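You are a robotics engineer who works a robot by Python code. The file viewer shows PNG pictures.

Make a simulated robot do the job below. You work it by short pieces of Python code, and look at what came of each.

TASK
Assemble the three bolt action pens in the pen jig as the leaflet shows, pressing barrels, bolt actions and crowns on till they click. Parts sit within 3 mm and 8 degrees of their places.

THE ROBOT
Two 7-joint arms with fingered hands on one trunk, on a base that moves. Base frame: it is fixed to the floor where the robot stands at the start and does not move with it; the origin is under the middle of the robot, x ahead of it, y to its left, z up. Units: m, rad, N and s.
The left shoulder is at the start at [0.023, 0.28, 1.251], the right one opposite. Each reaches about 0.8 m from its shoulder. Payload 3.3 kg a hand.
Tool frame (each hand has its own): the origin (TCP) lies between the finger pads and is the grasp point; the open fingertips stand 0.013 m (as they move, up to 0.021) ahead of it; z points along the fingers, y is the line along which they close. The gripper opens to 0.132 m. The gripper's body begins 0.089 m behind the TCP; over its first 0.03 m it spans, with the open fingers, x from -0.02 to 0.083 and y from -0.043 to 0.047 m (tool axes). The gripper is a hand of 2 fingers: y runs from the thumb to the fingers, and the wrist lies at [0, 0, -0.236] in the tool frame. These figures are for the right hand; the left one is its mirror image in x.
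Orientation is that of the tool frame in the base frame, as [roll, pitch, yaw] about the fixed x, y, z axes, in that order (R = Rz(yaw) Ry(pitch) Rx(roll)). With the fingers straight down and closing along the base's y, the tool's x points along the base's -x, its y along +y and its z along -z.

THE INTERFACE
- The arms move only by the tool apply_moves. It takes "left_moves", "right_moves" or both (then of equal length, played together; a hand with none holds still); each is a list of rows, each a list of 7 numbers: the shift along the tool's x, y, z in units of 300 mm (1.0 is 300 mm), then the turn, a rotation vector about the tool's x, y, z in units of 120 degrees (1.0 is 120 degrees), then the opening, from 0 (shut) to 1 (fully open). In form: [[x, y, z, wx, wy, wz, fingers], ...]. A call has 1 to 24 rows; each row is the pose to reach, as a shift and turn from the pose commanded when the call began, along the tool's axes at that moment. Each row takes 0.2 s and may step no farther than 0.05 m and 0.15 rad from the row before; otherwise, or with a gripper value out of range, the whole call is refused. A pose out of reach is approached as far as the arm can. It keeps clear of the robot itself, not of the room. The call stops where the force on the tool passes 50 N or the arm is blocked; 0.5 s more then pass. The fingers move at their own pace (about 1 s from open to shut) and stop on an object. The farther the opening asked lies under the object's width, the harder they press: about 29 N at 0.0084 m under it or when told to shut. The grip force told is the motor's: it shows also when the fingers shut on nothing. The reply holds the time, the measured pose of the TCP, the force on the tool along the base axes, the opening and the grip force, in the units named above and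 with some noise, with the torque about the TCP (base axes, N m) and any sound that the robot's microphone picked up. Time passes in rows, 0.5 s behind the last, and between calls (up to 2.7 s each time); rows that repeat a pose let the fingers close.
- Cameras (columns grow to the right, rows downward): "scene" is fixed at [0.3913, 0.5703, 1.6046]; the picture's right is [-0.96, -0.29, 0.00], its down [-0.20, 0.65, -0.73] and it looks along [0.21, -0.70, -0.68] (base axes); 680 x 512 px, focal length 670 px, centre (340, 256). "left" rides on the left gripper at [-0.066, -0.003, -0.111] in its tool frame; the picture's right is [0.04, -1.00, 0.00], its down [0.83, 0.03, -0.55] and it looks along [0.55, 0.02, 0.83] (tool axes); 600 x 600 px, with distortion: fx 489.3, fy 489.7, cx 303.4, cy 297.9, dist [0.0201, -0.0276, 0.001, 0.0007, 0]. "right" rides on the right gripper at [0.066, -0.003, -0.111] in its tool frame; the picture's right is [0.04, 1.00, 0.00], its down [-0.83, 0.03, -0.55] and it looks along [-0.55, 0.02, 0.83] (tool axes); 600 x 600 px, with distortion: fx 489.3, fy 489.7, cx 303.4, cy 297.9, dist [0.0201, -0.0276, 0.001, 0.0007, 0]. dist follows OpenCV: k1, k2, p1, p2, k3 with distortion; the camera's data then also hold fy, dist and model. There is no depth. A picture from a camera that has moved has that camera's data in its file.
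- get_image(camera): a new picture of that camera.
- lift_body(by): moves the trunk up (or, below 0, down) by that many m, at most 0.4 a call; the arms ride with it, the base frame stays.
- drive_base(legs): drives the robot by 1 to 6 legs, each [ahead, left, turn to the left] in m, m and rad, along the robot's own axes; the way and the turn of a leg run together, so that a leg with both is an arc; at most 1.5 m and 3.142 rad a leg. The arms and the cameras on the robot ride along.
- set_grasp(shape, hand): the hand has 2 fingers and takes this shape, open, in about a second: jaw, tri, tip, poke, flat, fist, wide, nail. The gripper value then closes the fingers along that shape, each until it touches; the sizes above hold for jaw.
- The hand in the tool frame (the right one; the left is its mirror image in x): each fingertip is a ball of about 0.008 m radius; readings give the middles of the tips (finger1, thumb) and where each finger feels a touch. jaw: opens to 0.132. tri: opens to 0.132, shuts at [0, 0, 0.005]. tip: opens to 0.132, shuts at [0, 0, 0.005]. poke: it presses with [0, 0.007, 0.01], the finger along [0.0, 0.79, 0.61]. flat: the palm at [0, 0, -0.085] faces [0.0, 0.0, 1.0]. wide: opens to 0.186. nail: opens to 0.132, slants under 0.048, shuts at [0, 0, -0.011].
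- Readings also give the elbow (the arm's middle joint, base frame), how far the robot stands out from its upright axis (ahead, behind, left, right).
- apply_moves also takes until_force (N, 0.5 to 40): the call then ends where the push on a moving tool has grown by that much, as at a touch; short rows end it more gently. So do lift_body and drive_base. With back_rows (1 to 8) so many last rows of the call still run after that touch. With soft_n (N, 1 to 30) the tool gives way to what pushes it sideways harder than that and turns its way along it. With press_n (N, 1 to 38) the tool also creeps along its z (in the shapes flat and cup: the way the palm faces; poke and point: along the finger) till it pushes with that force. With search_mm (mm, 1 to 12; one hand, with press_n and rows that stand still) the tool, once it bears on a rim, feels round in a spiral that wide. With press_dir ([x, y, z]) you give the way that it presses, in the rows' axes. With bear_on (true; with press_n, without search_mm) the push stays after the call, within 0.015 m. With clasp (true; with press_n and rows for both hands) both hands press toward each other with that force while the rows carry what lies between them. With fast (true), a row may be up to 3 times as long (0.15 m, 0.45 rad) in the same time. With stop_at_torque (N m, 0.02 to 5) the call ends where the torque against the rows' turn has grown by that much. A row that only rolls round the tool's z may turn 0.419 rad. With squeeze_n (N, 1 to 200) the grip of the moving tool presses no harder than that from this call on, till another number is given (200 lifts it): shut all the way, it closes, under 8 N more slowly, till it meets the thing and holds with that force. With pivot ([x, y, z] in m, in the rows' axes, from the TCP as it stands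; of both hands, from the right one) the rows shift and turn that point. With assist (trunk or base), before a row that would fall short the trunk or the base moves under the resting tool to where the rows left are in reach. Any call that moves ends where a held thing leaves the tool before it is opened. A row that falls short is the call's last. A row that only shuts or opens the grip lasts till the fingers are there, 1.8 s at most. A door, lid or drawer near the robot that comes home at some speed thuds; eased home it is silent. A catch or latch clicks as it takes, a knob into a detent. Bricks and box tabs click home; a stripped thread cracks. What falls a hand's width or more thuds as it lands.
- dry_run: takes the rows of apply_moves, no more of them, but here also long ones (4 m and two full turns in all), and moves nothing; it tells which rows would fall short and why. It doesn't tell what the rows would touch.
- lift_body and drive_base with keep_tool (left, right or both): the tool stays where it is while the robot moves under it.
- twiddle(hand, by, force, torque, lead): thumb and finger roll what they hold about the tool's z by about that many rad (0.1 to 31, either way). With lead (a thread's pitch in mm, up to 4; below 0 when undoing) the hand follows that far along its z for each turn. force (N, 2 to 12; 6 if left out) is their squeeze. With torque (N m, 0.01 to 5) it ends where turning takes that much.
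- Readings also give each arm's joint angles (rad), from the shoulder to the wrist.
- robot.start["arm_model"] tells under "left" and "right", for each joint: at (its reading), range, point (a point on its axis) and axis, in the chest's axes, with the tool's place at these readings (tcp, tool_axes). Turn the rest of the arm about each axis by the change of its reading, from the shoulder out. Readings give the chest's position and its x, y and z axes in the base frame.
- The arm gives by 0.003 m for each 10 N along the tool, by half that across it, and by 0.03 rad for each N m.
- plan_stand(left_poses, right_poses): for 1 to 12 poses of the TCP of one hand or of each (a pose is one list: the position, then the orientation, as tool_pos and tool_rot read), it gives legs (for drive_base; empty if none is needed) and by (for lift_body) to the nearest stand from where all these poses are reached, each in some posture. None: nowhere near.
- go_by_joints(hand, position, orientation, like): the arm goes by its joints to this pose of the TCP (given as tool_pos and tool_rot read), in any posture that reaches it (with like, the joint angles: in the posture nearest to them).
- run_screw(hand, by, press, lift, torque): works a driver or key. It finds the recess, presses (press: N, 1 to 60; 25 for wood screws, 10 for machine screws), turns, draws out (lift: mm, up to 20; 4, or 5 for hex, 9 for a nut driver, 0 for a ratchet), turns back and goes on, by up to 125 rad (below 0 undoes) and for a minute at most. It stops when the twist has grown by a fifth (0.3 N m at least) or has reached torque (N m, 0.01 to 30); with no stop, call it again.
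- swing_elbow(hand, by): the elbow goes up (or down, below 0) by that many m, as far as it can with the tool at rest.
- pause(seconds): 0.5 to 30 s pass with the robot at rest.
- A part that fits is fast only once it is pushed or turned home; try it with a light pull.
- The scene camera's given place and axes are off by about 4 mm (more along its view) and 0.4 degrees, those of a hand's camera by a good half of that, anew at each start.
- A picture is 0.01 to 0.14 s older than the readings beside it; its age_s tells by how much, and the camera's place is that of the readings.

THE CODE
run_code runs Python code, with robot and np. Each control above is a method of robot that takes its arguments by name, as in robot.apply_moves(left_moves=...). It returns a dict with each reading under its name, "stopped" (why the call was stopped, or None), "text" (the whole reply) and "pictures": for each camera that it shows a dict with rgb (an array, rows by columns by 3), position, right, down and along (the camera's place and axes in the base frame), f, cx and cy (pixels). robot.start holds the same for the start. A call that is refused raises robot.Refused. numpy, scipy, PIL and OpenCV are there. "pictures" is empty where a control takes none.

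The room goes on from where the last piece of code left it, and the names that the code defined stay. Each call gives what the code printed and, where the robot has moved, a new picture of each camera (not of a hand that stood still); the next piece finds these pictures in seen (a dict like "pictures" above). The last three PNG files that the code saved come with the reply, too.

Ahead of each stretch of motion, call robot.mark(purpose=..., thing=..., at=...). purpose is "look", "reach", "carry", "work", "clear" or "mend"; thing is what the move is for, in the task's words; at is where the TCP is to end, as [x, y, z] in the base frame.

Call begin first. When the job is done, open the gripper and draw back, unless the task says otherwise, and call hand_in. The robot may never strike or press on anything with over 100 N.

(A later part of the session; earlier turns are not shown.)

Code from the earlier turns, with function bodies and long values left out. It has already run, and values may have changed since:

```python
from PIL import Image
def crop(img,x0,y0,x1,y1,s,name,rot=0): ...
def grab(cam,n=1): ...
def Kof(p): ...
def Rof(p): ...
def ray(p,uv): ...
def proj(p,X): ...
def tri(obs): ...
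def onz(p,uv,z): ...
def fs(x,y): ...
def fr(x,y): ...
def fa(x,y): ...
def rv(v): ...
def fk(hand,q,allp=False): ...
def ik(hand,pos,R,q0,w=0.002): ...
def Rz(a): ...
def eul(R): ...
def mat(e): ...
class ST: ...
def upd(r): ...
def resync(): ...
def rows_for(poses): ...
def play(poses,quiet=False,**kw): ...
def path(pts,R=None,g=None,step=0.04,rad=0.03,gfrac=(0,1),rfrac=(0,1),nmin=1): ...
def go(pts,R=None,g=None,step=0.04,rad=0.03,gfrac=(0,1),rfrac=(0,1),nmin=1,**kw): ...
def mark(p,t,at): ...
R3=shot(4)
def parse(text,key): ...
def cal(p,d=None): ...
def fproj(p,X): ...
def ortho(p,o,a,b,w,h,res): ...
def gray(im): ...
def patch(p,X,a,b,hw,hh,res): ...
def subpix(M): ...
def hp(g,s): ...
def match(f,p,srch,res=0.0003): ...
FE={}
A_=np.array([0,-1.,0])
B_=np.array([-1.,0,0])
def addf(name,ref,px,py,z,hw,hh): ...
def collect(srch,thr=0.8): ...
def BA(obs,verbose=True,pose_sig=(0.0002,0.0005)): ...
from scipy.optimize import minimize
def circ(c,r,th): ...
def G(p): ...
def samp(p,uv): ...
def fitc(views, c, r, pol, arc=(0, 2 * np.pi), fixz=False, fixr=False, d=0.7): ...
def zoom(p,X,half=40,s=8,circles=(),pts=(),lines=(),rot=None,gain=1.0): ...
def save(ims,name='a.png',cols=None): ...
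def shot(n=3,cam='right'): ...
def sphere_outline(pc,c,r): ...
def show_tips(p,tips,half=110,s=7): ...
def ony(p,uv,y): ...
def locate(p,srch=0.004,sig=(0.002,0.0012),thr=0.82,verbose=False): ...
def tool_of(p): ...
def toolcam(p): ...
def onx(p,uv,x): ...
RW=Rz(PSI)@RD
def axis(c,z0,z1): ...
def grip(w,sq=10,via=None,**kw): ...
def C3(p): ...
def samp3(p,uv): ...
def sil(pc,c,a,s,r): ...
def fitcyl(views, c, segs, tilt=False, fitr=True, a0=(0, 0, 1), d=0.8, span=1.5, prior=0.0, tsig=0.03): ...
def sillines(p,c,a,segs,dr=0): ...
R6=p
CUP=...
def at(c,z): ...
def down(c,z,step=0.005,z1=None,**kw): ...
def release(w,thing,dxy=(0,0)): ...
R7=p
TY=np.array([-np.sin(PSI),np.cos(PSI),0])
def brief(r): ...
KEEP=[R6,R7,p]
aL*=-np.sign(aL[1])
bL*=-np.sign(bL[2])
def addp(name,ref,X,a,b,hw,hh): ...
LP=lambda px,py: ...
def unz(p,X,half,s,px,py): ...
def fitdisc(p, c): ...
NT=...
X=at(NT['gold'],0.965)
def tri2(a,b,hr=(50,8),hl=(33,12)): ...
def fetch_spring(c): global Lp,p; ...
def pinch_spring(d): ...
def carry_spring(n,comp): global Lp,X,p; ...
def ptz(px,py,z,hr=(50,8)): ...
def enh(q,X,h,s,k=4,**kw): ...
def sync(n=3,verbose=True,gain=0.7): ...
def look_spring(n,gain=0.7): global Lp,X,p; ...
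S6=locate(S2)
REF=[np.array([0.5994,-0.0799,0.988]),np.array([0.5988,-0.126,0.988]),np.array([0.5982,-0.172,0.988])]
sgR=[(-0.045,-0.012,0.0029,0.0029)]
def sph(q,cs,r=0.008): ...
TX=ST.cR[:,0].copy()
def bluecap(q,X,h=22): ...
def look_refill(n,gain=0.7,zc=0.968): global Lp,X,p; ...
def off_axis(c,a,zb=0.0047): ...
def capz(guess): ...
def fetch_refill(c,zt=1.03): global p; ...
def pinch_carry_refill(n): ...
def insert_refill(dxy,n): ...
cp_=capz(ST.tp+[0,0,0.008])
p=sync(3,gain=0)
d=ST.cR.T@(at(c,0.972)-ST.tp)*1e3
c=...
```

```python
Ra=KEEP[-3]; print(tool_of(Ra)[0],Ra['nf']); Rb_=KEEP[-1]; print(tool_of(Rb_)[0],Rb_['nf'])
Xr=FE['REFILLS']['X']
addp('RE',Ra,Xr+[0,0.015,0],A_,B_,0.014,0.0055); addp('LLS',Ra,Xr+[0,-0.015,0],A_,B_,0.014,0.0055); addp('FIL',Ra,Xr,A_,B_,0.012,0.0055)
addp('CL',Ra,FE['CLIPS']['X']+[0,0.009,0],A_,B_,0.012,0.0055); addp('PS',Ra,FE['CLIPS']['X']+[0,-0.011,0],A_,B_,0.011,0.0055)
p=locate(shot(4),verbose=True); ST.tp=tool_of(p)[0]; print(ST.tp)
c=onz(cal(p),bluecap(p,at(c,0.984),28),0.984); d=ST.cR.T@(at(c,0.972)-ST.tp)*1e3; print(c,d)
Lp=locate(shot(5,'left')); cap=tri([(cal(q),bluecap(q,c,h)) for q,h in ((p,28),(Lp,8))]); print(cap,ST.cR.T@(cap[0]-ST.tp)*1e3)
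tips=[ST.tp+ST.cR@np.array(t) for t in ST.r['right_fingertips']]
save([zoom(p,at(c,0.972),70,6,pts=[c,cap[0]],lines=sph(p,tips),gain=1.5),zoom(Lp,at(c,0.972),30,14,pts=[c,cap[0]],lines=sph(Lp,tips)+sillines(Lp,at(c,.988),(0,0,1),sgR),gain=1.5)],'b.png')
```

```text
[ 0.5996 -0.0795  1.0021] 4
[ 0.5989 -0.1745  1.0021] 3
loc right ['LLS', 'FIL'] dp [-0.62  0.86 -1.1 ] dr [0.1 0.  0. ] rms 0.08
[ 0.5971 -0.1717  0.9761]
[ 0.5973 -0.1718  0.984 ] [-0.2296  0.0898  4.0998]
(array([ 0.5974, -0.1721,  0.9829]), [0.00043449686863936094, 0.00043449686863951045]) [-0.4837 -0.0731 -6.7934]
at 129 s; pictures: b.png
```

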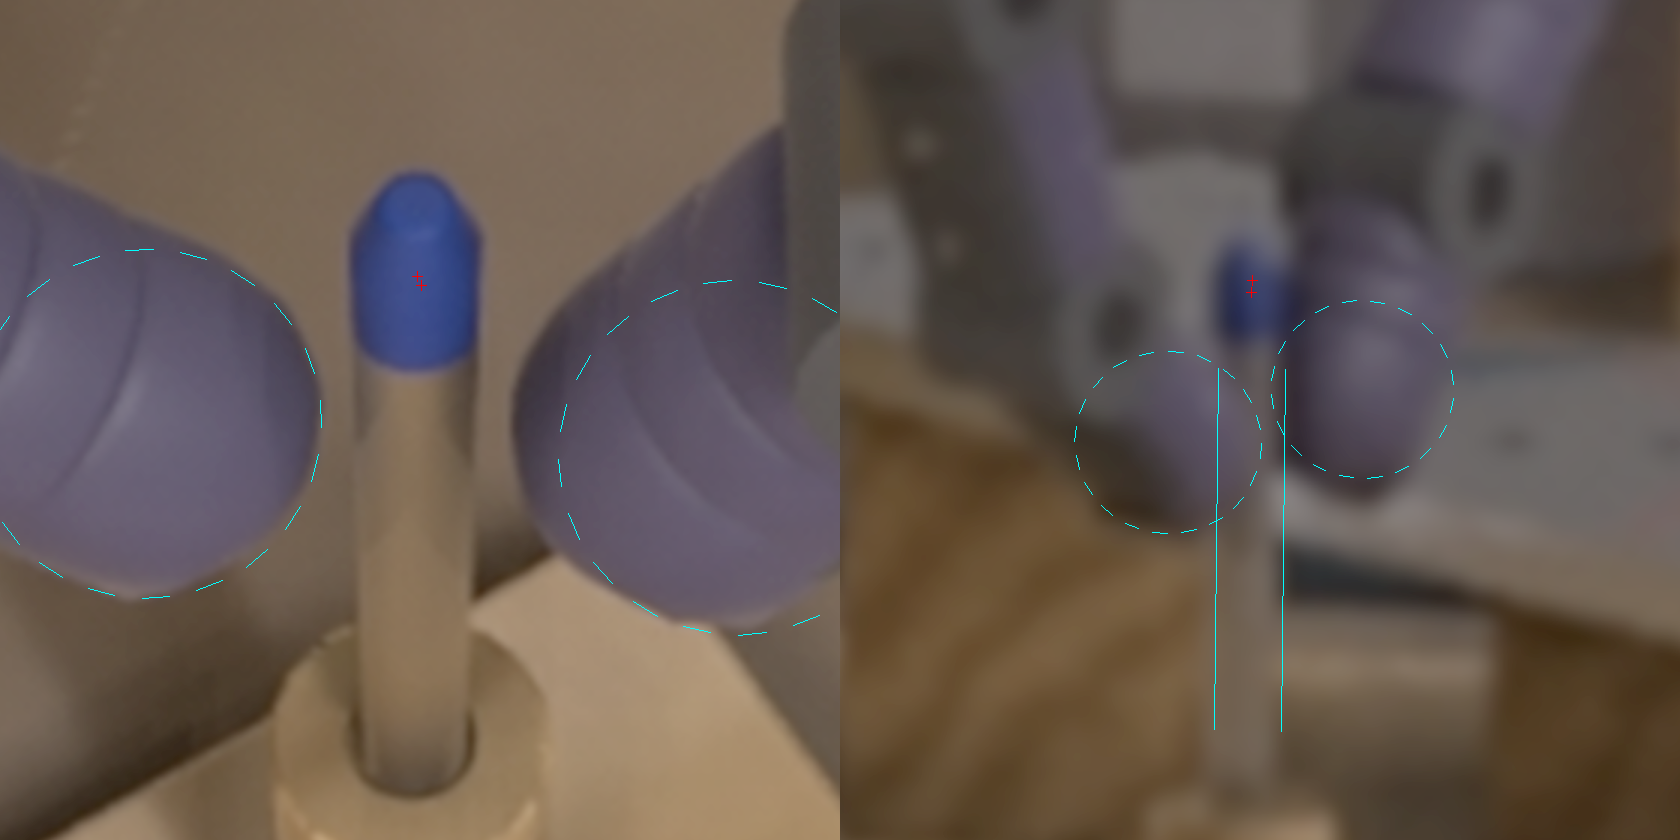

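```python
ST.cp=ST.tp+[0.0003,-0.0003,0]
r=play([(ST.cp,ST.cR,0.0)],squeeze_n=2.5)
t=r.get('right_touch',[])
if len(t)==2 and abs(np.mean([q[0] for q in t]))<0.0017:
    c=NT['black']-0.0003*TY
    mark('carry','refill',at(c,0.99))
    go([at(ST.cp,1.065),at(c,1.065),at(c,1.049)],rad=0.03,step=0.03,nmin=12)
    look_refill('black')
```

```text
t 130.3 pos [ 0.5953 -0.1729  0.9755] F [0.2, -0.8, 0.9] T [-0.02, -0.01, -0.04] w 0.0039 gf 2.6 stop None mean force: [-0.07, 0.02, 0.29] | fingertips: [[-0.0002, 0.0093, 0.0046], [0.0003, -0.0109, 0.0047]] | touch: [[-0.0014, 0.001, 0.0056], [-0.0019, -0.0048, 0.0042]]
t 133.2 pos [ 0.7097 -0.0789  1.0495] F [-0.1, -0.8, -0.6] T [0.01, 0.01, -0.01] w 0.0012 gf 2.3 stop None fingertips: [[-0.0002, 0.0093, 0.0046], [-0.0004, -0.0103, 0.0057]] | touch: [[-0.0011, 0.0032, 0.0042], [-0.0013, -0.0029, 0.0052]]
 true tcp [ 0.7102 -0.0791  1.0501] vs cmd mm [1.74 1.01 1.12] rot err [1.4 1.4 2.9] nf 10
at 133 s; pictures: scene, right, a.png, b.png
```

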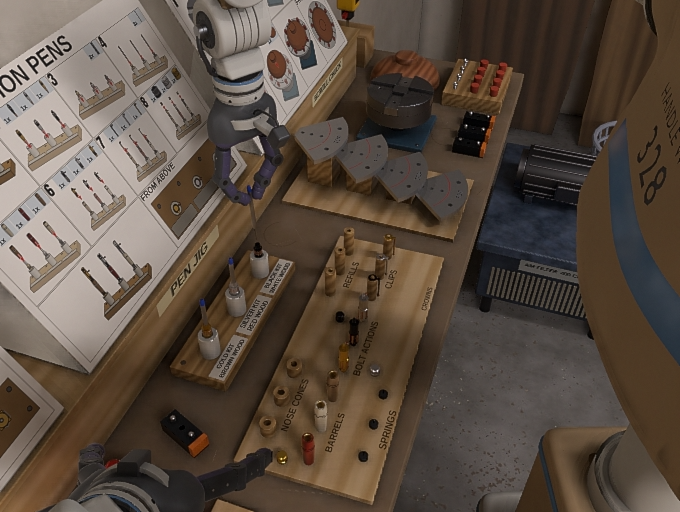

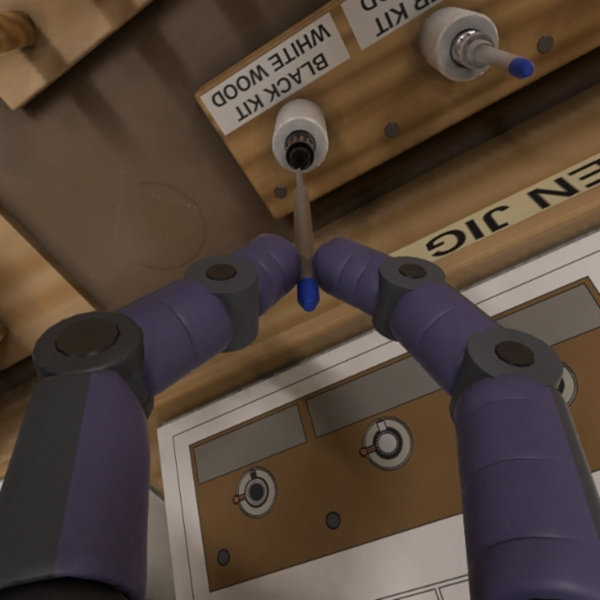

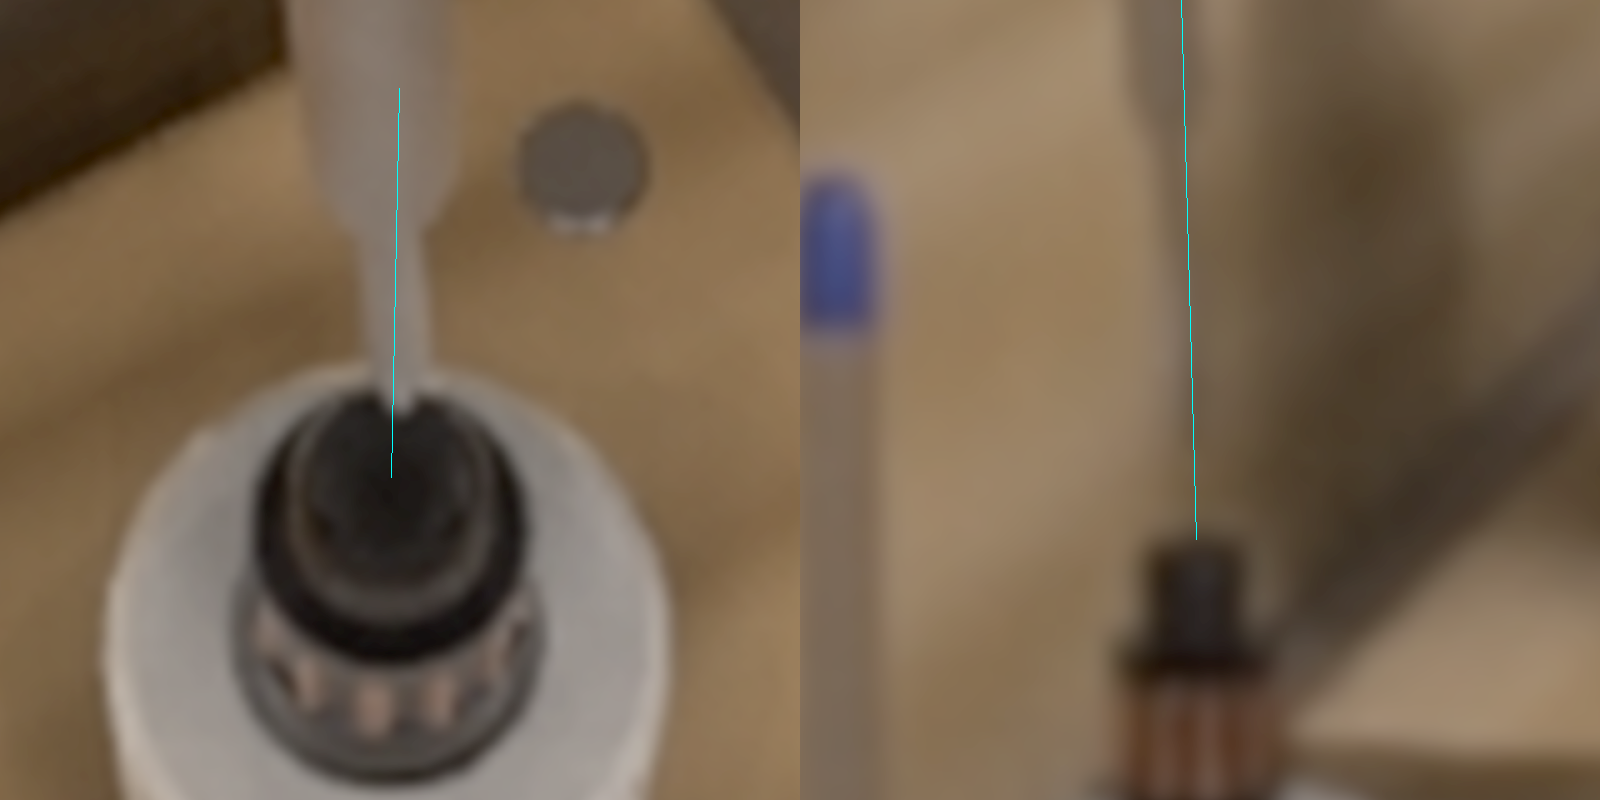

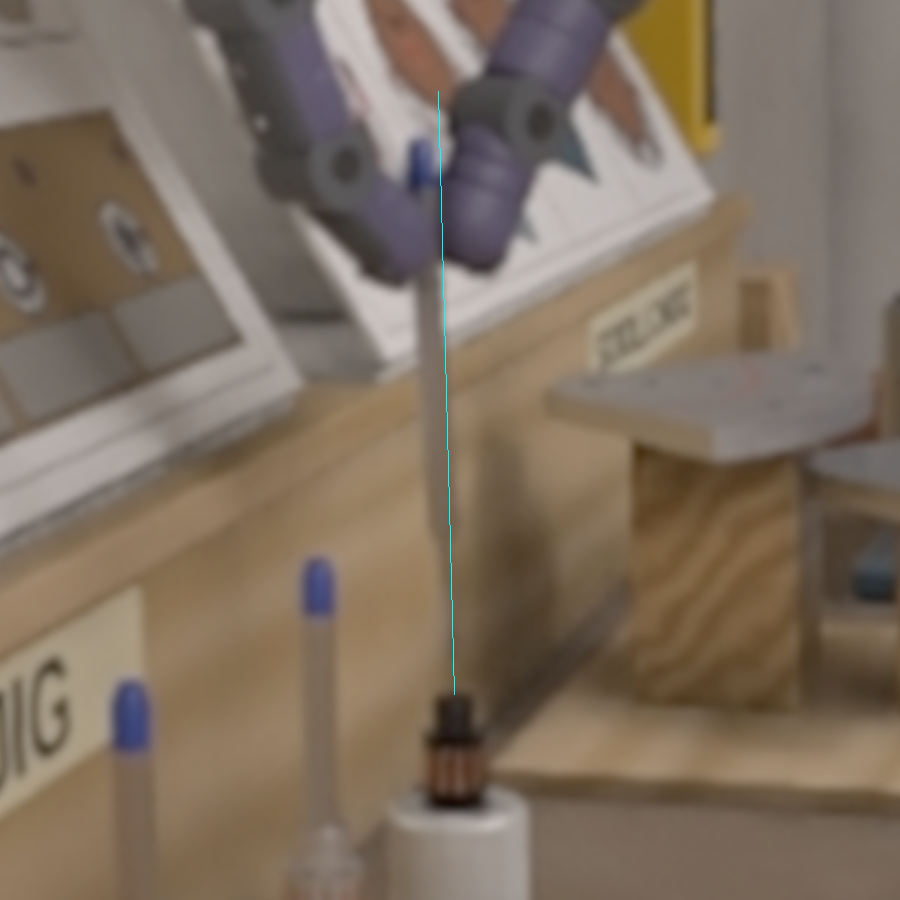

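```python
c0=ST.tp.copy(); c1=np.array([0.7082,-0.0802,0.9915])
f=lambda z:c0+(c1-c0)*(c0[2]-z)/(c0[2]-c1[2])
r=play([(f(z),ST.cR,0) for z in (1.047,1.041,1.033,1.026,1.022,1.0185,1.015,1.009,1.003,0.998,0.994,0.9915)])
look_refill('black',gain=0.45,zc=0.975)
cp_=capz(ST.tp+[0,0,0.008])
if cp_[2]<1.003:
    release(0.022,'refill'); look_refill('black',gain=0.2,zc=0.975); capz(ST.tp+[0,0,0.006])
```

```text
t 136.0 pos [ 0.7071 -0.0815  0.9929] F [0.3, 0.0, 0.6] T [0.0, -0.01, 0.01] w 0.0012 gf 2.1 stop None fingertips: [[0.0007, 0.0076, 0.0047], [-0.0004, -0.0103, 0.0057]] | touch: [[-0.001, 0.0023, 0.0045], [-0.001, -0.0018, 0.0046]]
 true tcp [ 0.7079 -0.0799  0.9926] vs cmd mm [-0.26  0.3   1.08] rot err [4.3 1.3 3. ] nf 4
cap (array([ 0.7091, -0.0808,  0.9982]), [0.0005299151393926098, 0.0005299151393928146])
t 137.4 pos [ 0.7071 -0.0814  0.9929] F [0.3, -1.0, -0.2] T [0.0, 0.03, -0.01] w 0.0206 gf 0.1 stop None mean force: [0.06, -0.3, 0.05] | fingertips: [[-0.0007, 0.019, 0.0058], [0.0005, -0.0201, 0.0058]]
 true tcp [ 0.708  -0.0798  0.9926] vs cmd mm [-0.12  0.23  0.63] rot err [3.6 1.4 2.5] nf 5
cap (array([ 0.7091, -0.0801,  0.996 ]), [0.0002204570377553958, 0.00022045703775565436])
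at 137 s; pictures: scene, right, a.png, b.png
```

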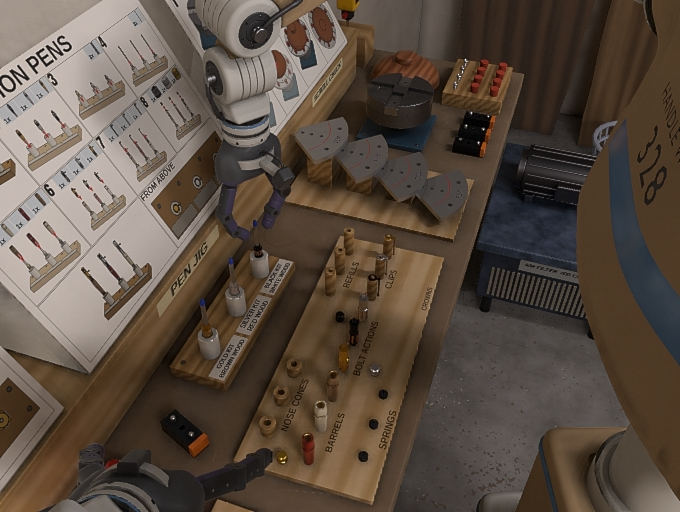

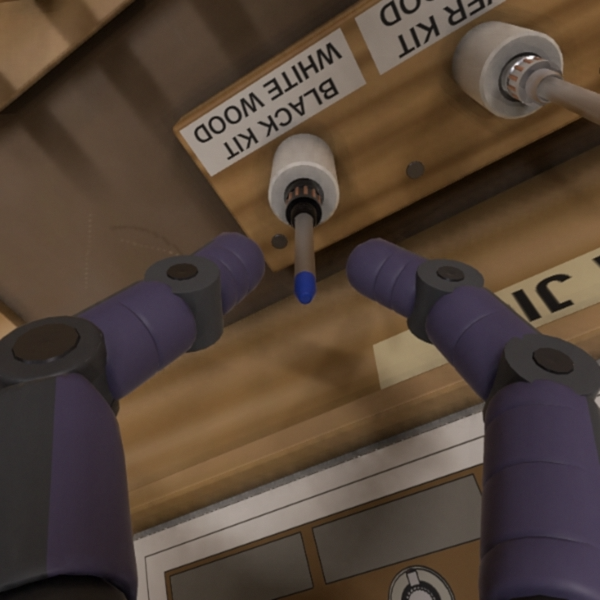

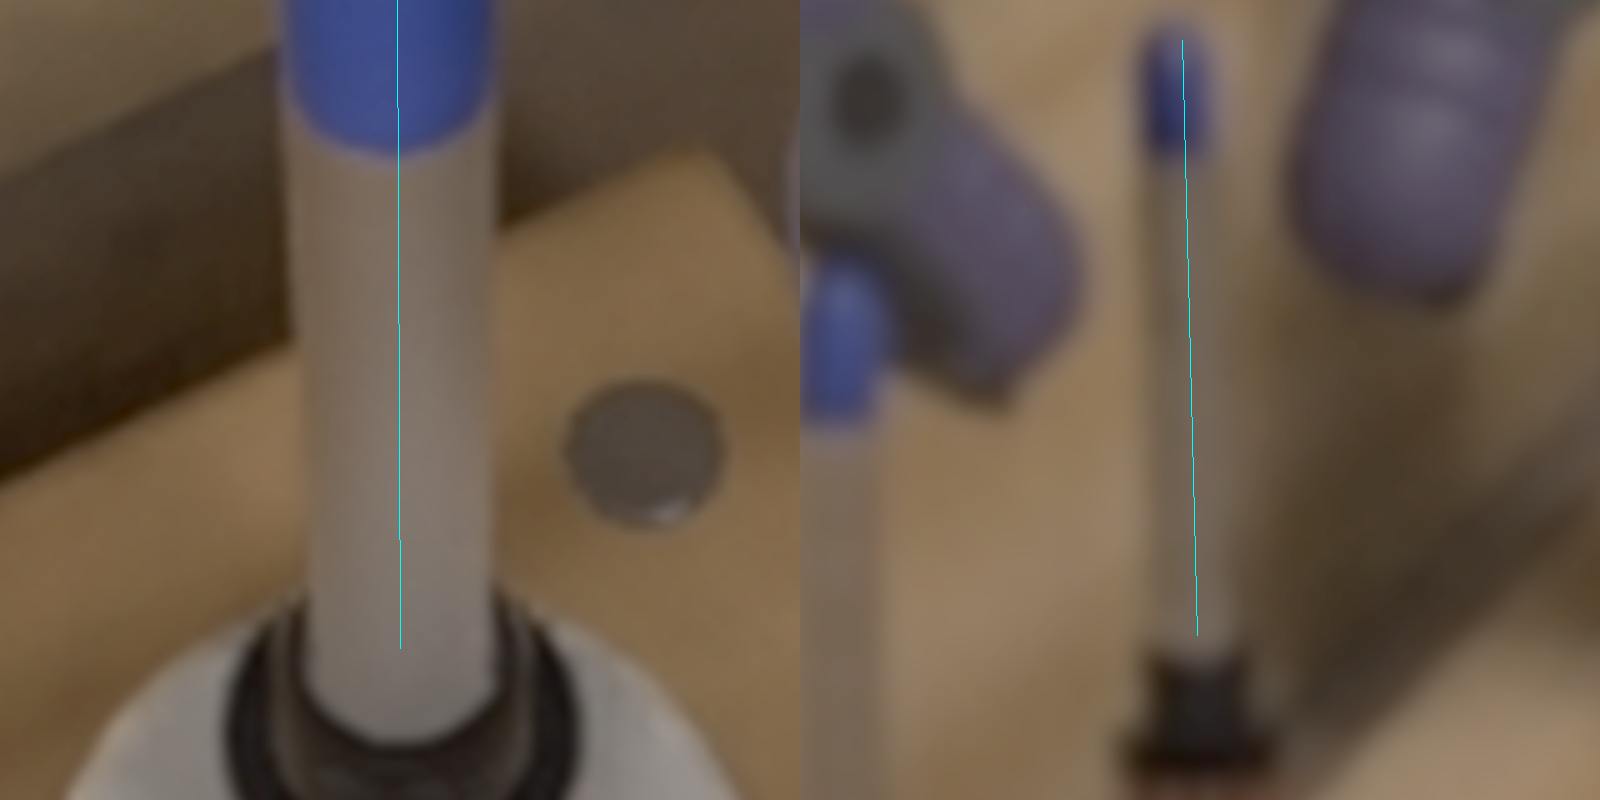

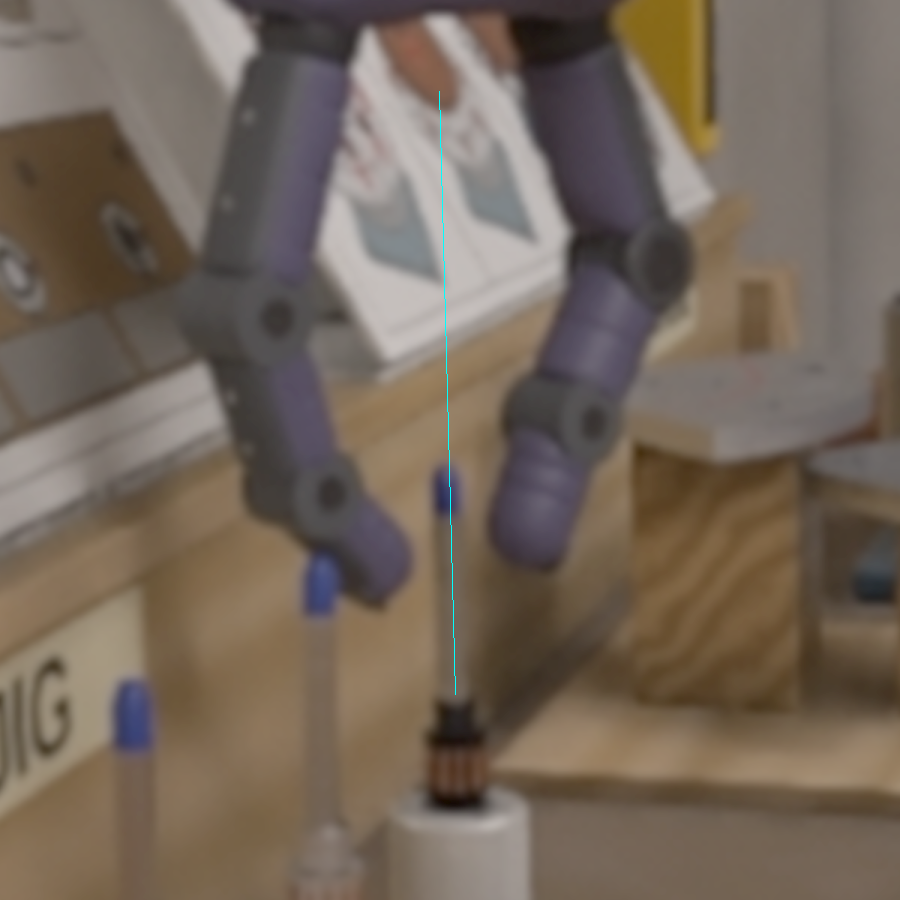

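```python
print([(i,tool_of(q)[0].round(3)) for i,q in enumerate(KEEP)])
R3l=locate(R3); R7l=locate(R7); R6l=locate(R6); Lp=locate(shot(6,'left'))
BAR={}
for n,y,vs in [('brown',0.0965,[R6l,Lp,S6]),('white',0.1428,[R7l,Lp,S6]),('red',0.189,[R3l,Lp,S6])]:
    o=fitc(vs,(0.542,y,0.942),0.0042,0); print(n,o); BAR[n]=o[0]
im1=ortho(cal(R3l),LP(120,215),aL,bL,900,780,0.00012)
ims=[im1]
for n in ('red','white'):
    I=ortho(cal(Lp),(0.56,BAR[n][1],0.955),(-1,0,0),(0,0,-1),360,780,0.0001); I=(255*(I/255.)**0.7).astype(np.uint8)
    for k in range(50,780,100): I[k,::6]=(0,255,0)
    ims.append(I)
Image.fromarray(np.hstack(ims)).save('a.png')
save([zoom(q,at(BAR[n],0.925),75,4,circles=[(BAR[n],0.0042),(BAR[n],0.006)],gain=1.3) for q,n in [(R6l,'brown'),(R7l,'white'),(Lp,'red')]],'b.png')
```

```text
[(0, array([0.602, 0.118, 0.941])), (1, array([0.601, 0.164, 0.964])), (2, array([0.714, 0.   , 0.991])), (3, array([ 0.713, -0.   ,  0.95 ])), (4, array([0.6  , 0.072, 0.963])), (5, array([ 0.71 , -0.078,  0.991])), (6, array([ 0.708, -0.08 ,  0.949])), (7, array([ 0.708, -0.08 ,  0.949])), (8, array([0.48 , 0.071, 0.938])), (9, array([0.716, 0.082, 0.981])), (10, array([0.708, 0.001, 0.968])), (11, array([ 0.709, -0.081,  0.97 ])), (12, array([ 0.6  , -0.08 ,  1.002])), (13, array([ 0.599, -0.125,  1.001])), (14, array([ 0.599, -0.175,  1.002]))]
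brown (array([0.541 , 0.0971, 0.9409]), np.float64(0.004312613361930859), np.float64(2.7233266830444336))
white (array([0.5415, 0.1422, 0.9392]), np.float64(0.004739273571002448), np.float64(4.968725204467773))
red (array([0.5411, 0.1903, 0.9431]), np.float64(0.003591132974094206), np.float64(2.8468605677286782))
at 137 s; pictures: a.png, b.png
```

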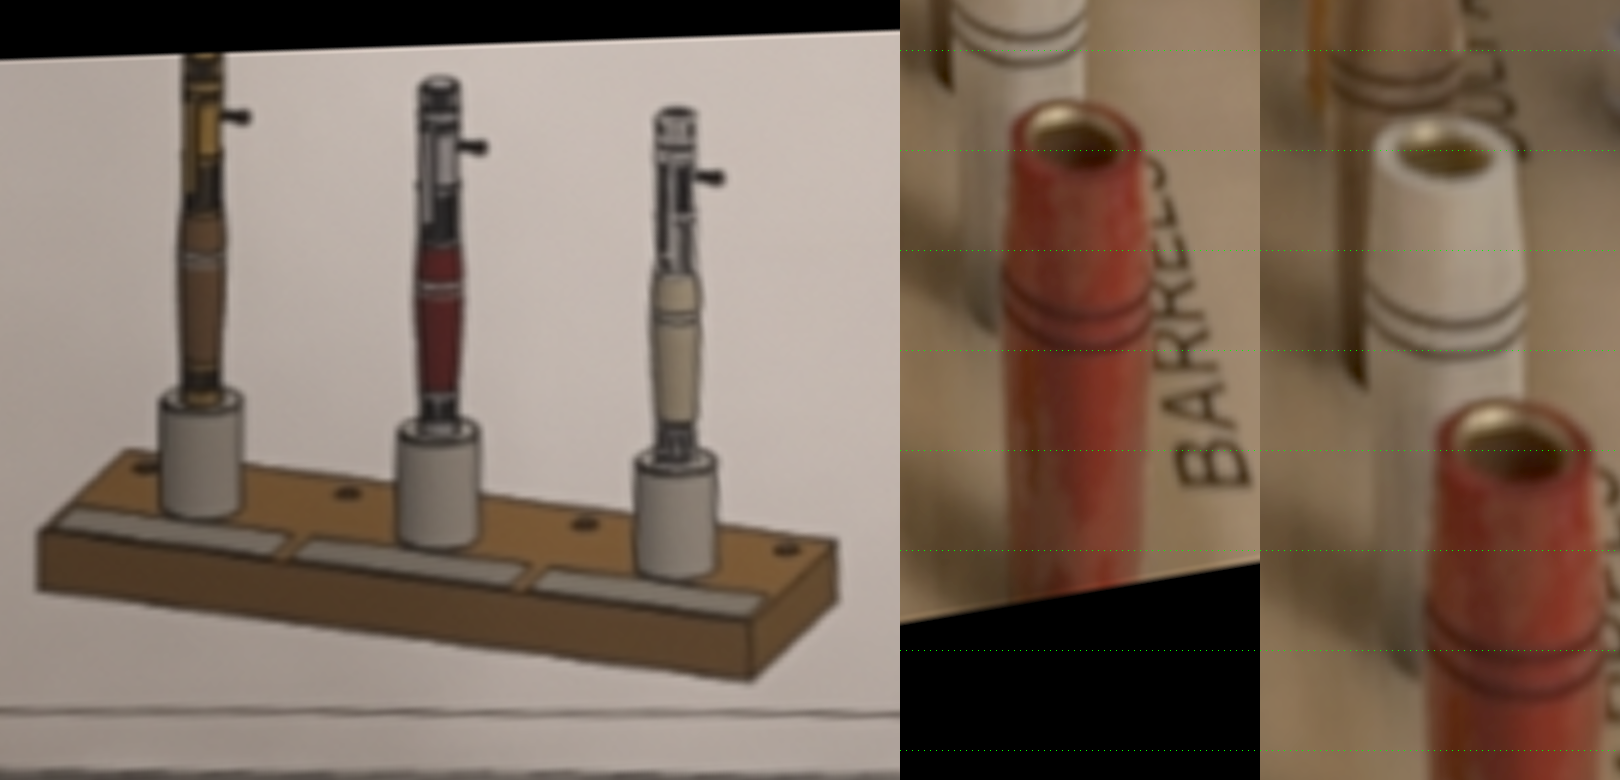

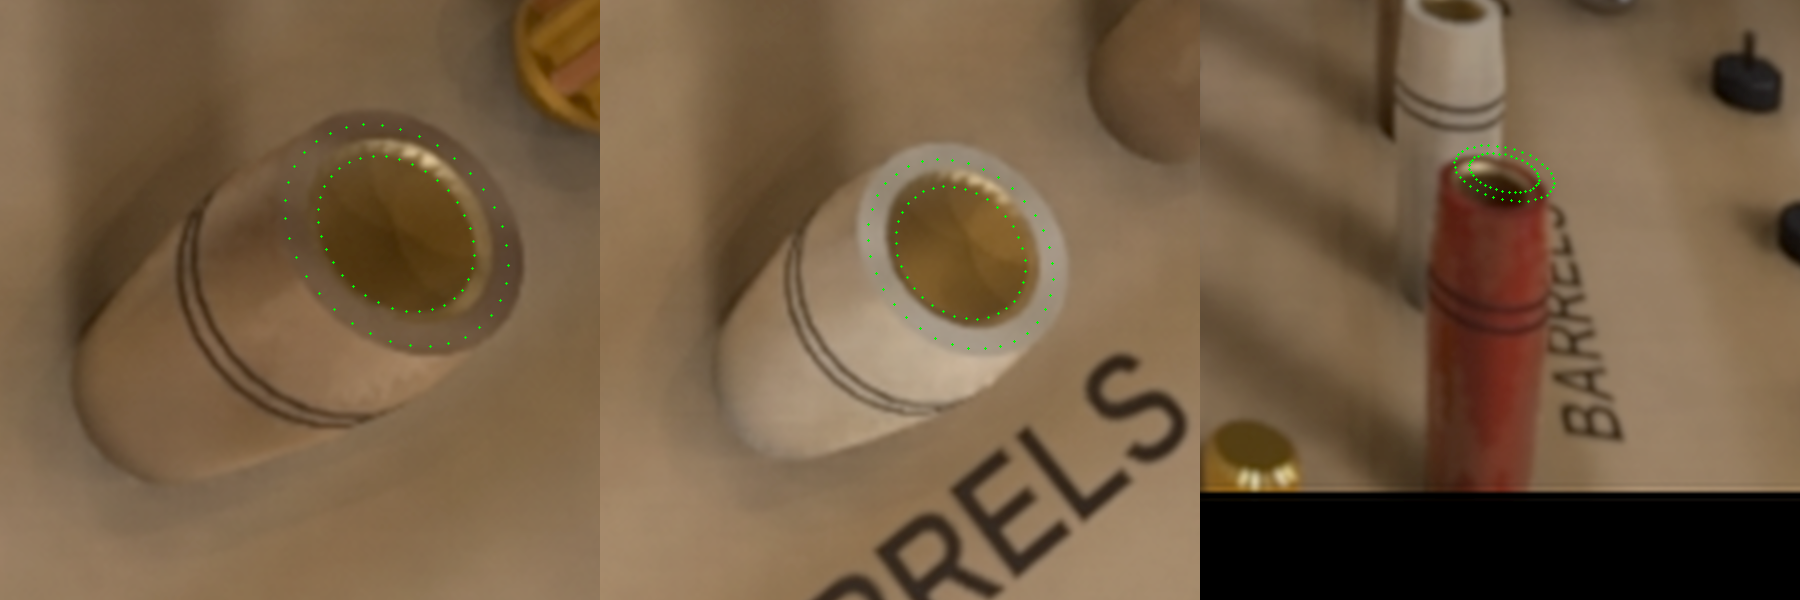

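```python
def fitrings(views,c,rings,fixz=True,d=0.8,span=1.2,fitr=False):
    # rings: (dz, r, which) which: 'all','near','far'
    c=np.array(c,float); pcs=[cal(q) for q in views]; R_=[]
    for pc in pcs:
        a=np.arctan2(*(pc['position']-c)[1::-1]); L=[]
        for dz,r,wh in rings:
            th={'all':np.linspace(0,2*np.pi,60,endpoint=False),'near':a+np.linspace(-1.3,1.3,30),'far':a+np.pi+np.linspace(-1.5,1.5,30)}[wh] if isinstance(wh,str) else np.array(wh)
            L.append((dz,r,th))
        R_.append(L)
    nr=len(rings)
    def cost(x,dd):
        cc_=c+np.array([x[0],x[1],0 if fixz else x[2]])*1e-3; t=0
        for q,pc,L in zip(views,pcs,R_):
            for k,(dz,r,th) in enumerate(L):
                r=r+(x[3+k]*5e-4 if fitr else 0)
                u=fproj(pc,circ(cc_+[0,0,dz],r,th)); tg=fproj(pc,circ(cc_+[0,0,dz],r,th+1e-3))-u; n=np.stack([tg[:,1],-tg[:,0]],-1); n/=np.linalg.norm(n,axis=1)[:,None]
                t+=np.sqrt(np.linalg.norm(samp3(q,u+dd*n)-samp3(q,u-dd*n),axis=1)+1).sum()/60
        return -t+1e-3*np.sum(x**2)
    N=3+nr; best=None
    for sx in ((-span,0,span) if span else (0,)):
        for sy in ((-span,0,span) if span else (0,)):
            x=np.r_[sx,sy,np.zeros(N-2)]
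            s=minimize(cost,x,args=(1.5,),method='Nelder-Mead',options=dict(initial_simplex=x+np.vstack([np.zeros(N),np.eye(N)*0.4]),xatol=0.05,fatol=1e-2,maxfev=100))
            if best is None or s.fun<best.fun: best=s
    x=best.x
    s=minimize(cost,x,args=(d,),method='Nelder-Mead',options=dict(initial_simplex=x+np.vstack([np.zeros(N),np.eye(N)*0.15]),xatol=0.01,fatol=1e-4,maxfev=900)); x=s.x
    return c+np.array([x[0],x[1],0 if fixz else x[2]])*1e-3,[r[1]+(x[3+k]*5e-4 if fitr else 0) for k,r in enumerate(rings)],-s.fun/len(views)
RB=[(0,0.0049,'all'),(0,0.0066,'all')]
print(fitrings([R7l,Lp,S6],(0.5415,0.1425,0.9405),RB,fixz=False,fitr=True))
print(fitrings([R6l,KEEP[4],S6],(0.541,0.0965,0.9405),RB,fixz=False,fitr=True))
print(fitrings([R3l,Lp,S6],(0.542,0.189,0.9405),RB,fixz=False,fitr=True))
```

```text
(array([0.5415, 0.1422, 0.9392]), [np.float64(0.0047293290661026294), np.float64(0.004729935301737775)], np.float64(16.48727808585649))
(array([0.541 , 0.0962, 0.9399]), [np.float64(0.0049713288651322554), np.float64(0.00670126008964966)], np.float64(9.010888624821183))
(array([0.5416, 0.1886, 0.9406]), [np.float64(0.006012157388870596), np.float64(0.00601165085375492)], np.float64(11.796102677050614))
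at 137 s; pictures: none, as the robot has not moved
```

```python
BAR={'brown':np.array([0.541,0.0962,0.940]),'white':np.array([0.5415,0.1423,0.940]),'red':np.array([0.542,0.1885,0.940])}
RB=[(0,0.0049,'all'),(0,0.0067,'all')]
def fetch_barrel(n,zt=1.035):
    global p
    c=BAR[n]; mark('reach',n+' barrel',at(c,0.9355))
    h=c-0.0002*TY
    go([at(ST.cp,zt),at(h,zt-0.02),at(h,0.956)],g=0.024/0.132,R=RW,rad=0.025,nmin=10)
    p=sync(3); KEEP.append(p)
    o=fitrings([p],c,RB,span=0.8); print(o); c=o[0]; h=c-0.0002*TY
    go([at(h,0.948),at(h,0.9355)],nmin=4)
    p=sync(3,gain=0.45)
    o=fitrings([p],c,RB,span=0.8); c=o[0]; BAR[n]=c
    d=ST.cR.T@(at(c,0.931)-ST.tp)*1e3; print(o,'in tool',d)
    save([zoom(p,c,60,6,pts=[ST.tp-[0,0,.004]],circles=[(c,.0049),(c,.0067)],gain=1.4)],'b.png')
    return c,d
c,d=fetch_barrel('brown')
```

```text
t 140.8 pos [0.538  0.0941 0.9557] F [0.8, -0.9, 0.6] T [0.0, -0.01, 0.01] w 0.0224 gf 0.1 stop None fingertips: [[0.0004, 0.0203, 0.0064], [0.0002, -0.0202, 0.0054]]
 true tcp [0.5379 0.0954 0.9568] vs cmd mm [-2.95 -0.63  0.77] rot err [ 1.8 -0.5  2.5] nf 12
(array([0.541 , 0.0962, 0.94  ]), [0.0049, 0.0067], np.float64(9.324619807368066))
t 141.9 pos [0.5403 0.0944 0.9344] F [0.7, 1.0, 0.2] T [0.01, 0.03, 0.0] w 0.0224 gf 0.0 stop None fingertips: [[0.0004, 0.0203, 0.0064], [0.0002, -0.0202, 0.0054]]
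 true tcp [0.5407 0.0956 0.9342] vs cmd mm [-0.16 -0.48 -1.26] rot err [ 1.4 -1.1  2.1] nf 8
(array([0.5408, 0.0963, 0.94  ]), [0.0049, 0.0067], np.float64(8.994333120666544)) in tool [0.2818 0.6194 3.2399]
at 142 s; pictures: scene, right, b.png
```

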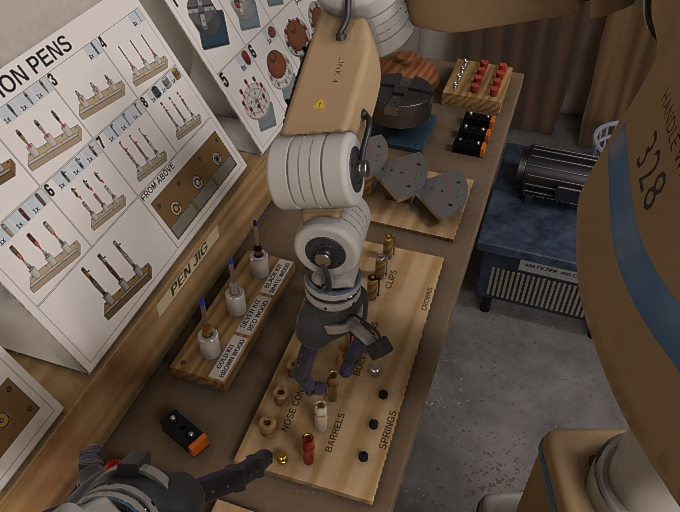

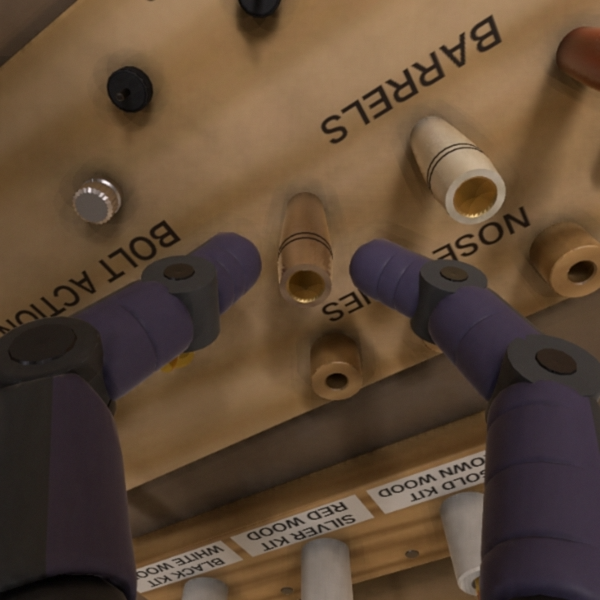

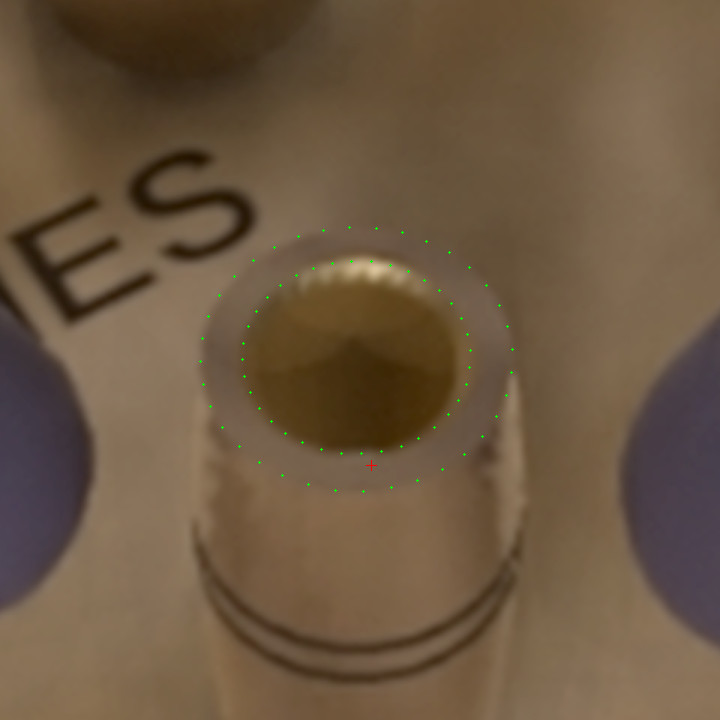

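```python
def look_barrel(n,gain=0.7,zc=1.005,ax=None):
    global p,Lp,X
    p=sync(4,gain=gain); Lp=locate(shot(6,'left'))
    ax=CUP[n] if ax is None else ax
    X=at(ax,zc)
    save([zoom(p,X,57,7,lines=axis(ax,0.9365,1.06),gain=1.4),zoom(Lp,X,40,10,lines=axis(ax,0.9365,1.06),gain=1.4)])
def grip_carry_barrel(b,n,cap):
    global bz
    r=play([(ST.cp,ST.cR,0.019/0.132),(ST.cp,ST.cR,0.0)],squeeze_n=6)
    t=r.get('right_touch',[])
    if len(t)==2 and abs(np.mean([q[0] for q in t]))<0.0015:
        q=sync(3,gain=0); o=fitrings([q],BAR[b],RB,span=0); print('in tool',ST.cR.T@(o[0]-ST.tp)*1e3)
        bz=ST.tp[2]-0.8905; off=o[0]-ST.tp
        c=cap-off
        mark('carry',b+' barrel',at(c,0.949+bz))
        go([at(ST.cp,1.066),at(c,1.066),at(c,1.0004+bz+0.005)],rad=0.035,step=0.035,nmin=13)
        look_barrel(n)
    else: print('not carried')
grip_carry_barrel('brown','gold',np.array([0.7143,0.0796,1.0]))
```

```text
t 143.0 pos [0.5403 0.0944 0.9346] F [-0.2, 0.2, 0.0] T [0.01, -0.03, 0.0] w 0.0123 gf 6.2 stop None mean force: [0.25, 0.22, 0.09] | fingertips: [[0.0004, 0.0122, 0.0051], [-0.0009, -0.0139, 0.0051]] | touch: [[-0.0009, 0.0067, 0.0044], [0.0021, -0.0079, 0.0059]]
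 true tcp [0.5407 0.0956 0.9344] vs cmd mm [-0.04 -0.24 -0.51] rot err [ 1.9 -1.3  2. ] nf 8
in tool [-0.4192 -0.0152 -5.5796]
t 146.7 pos [0.7134 0.0799 1.0489] F [-0.4, 0.2, 0.0] T [-0.01, 0.01, 0.03] w 0.0115 gf 5.6 stop None fingertips: [[0.0004, 0.0122, 0.0051], [-0.0009, -0.0139, 0.0051]] | touch: [[-0.0005, 0.0059, 0.005], [0.0009, -0.008, 0.0054]]
 true tcp [0.7144 0.0806 1.05  ] vs cmd mm [0.47 0.78 0.67] rot err [ 2.3 -0.   1.8] nf 10
at 147 s; pictures: scene, right, a.png
```

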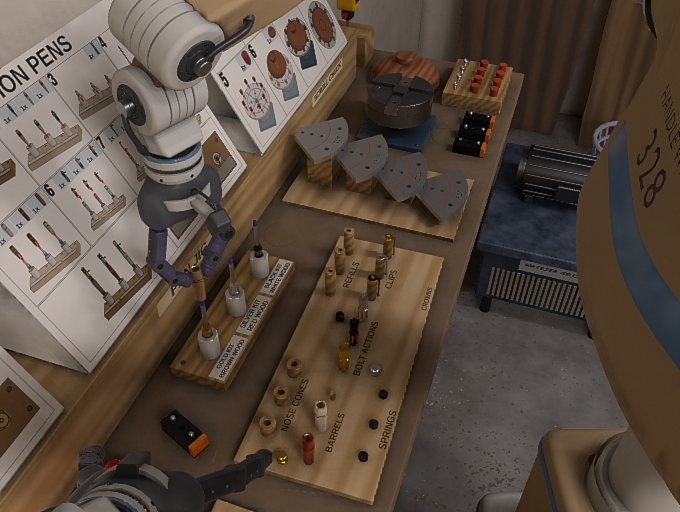

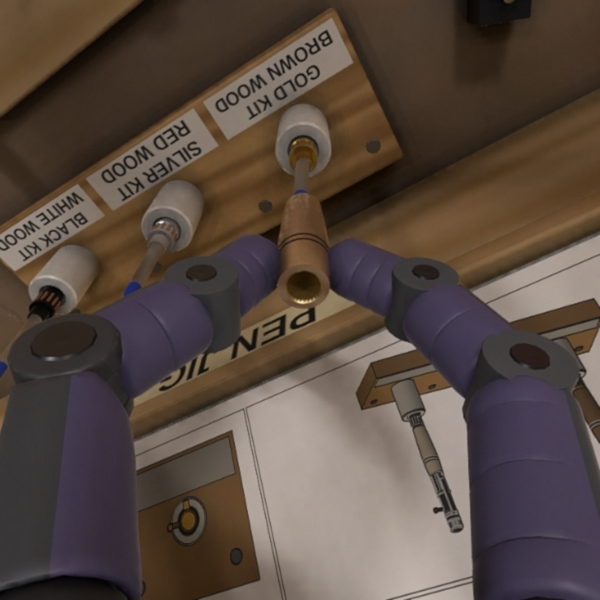

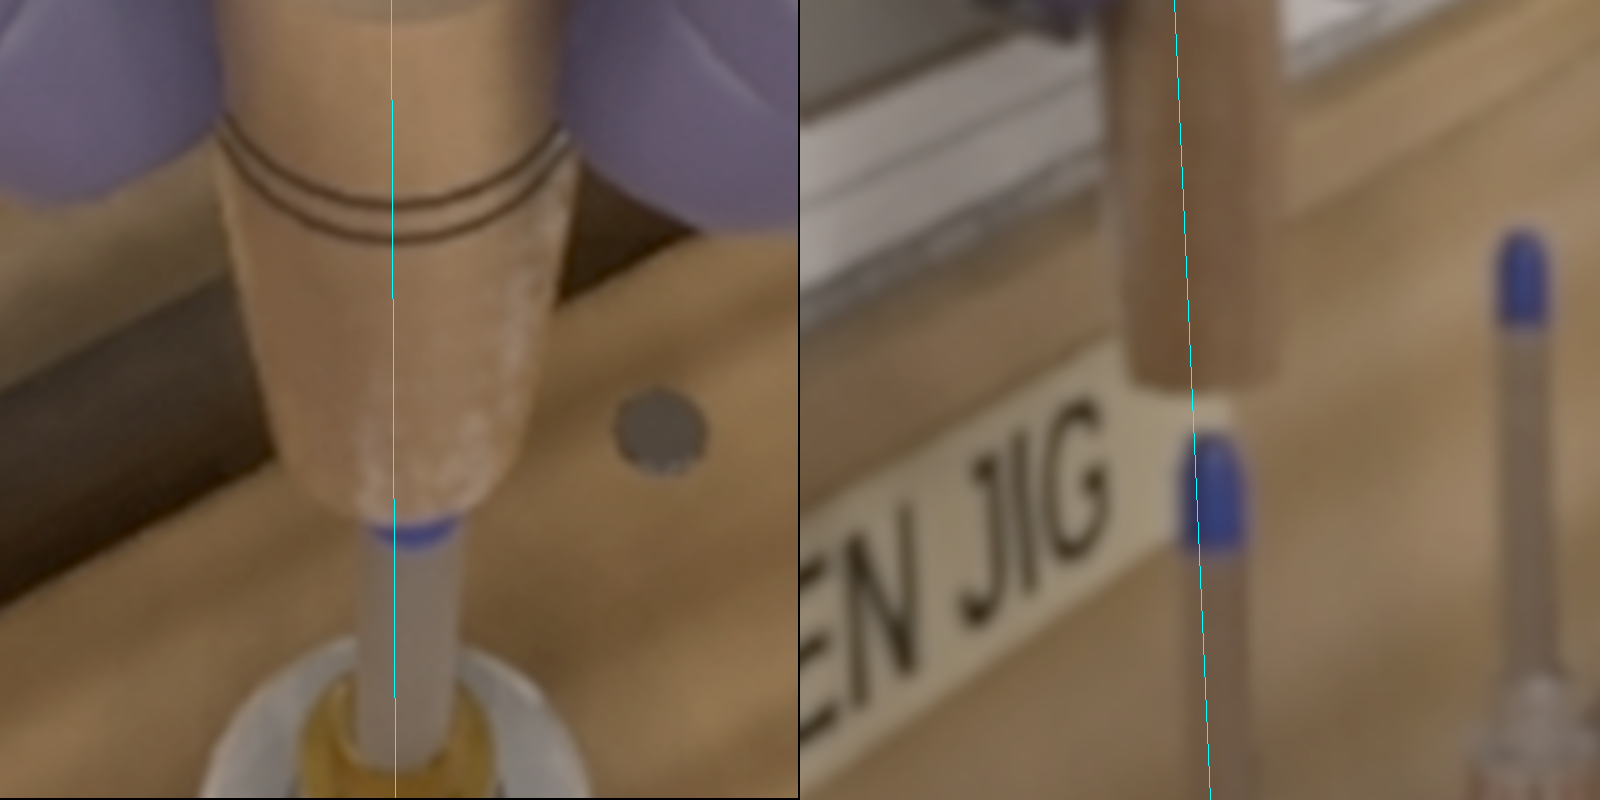

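```python
c0=ST.cp.copy(); c1=at(ST.tp+[0.0005,-0.0004,0],0.9602+bz)
r=play([(c0+(c1-c0)*t,ST.cR,0) for t in (0.07,0.16,0.3,0.48,0.66,0.82,0.94,1)])
look_barrel('gold',gain=0.5,zc=0.962)
```

```text
t 148.6 pos [0.7157 0.0789 1.0009] F [-0.1, 0.8, -0.6] T [-0.02, 0.0, 0.0] w 0.0115 gf 5.9 stop None fingertips: [[0.0004, 0.0122, 0.0051], [-0.0009, -0.0139, 0.0051]] | touch: [[0.0005, 0.0076, 0.0044], [0.0009, -0.008, 0.0053]]
 true tcp [0.7163 0.0795 1.003 ] vs cmd mm [ 1.36 -0.71 -1.13] rot err [ 1.4 -0.4  2.3] nf 8
at 149 s; pictures: scene, right, a.png
```

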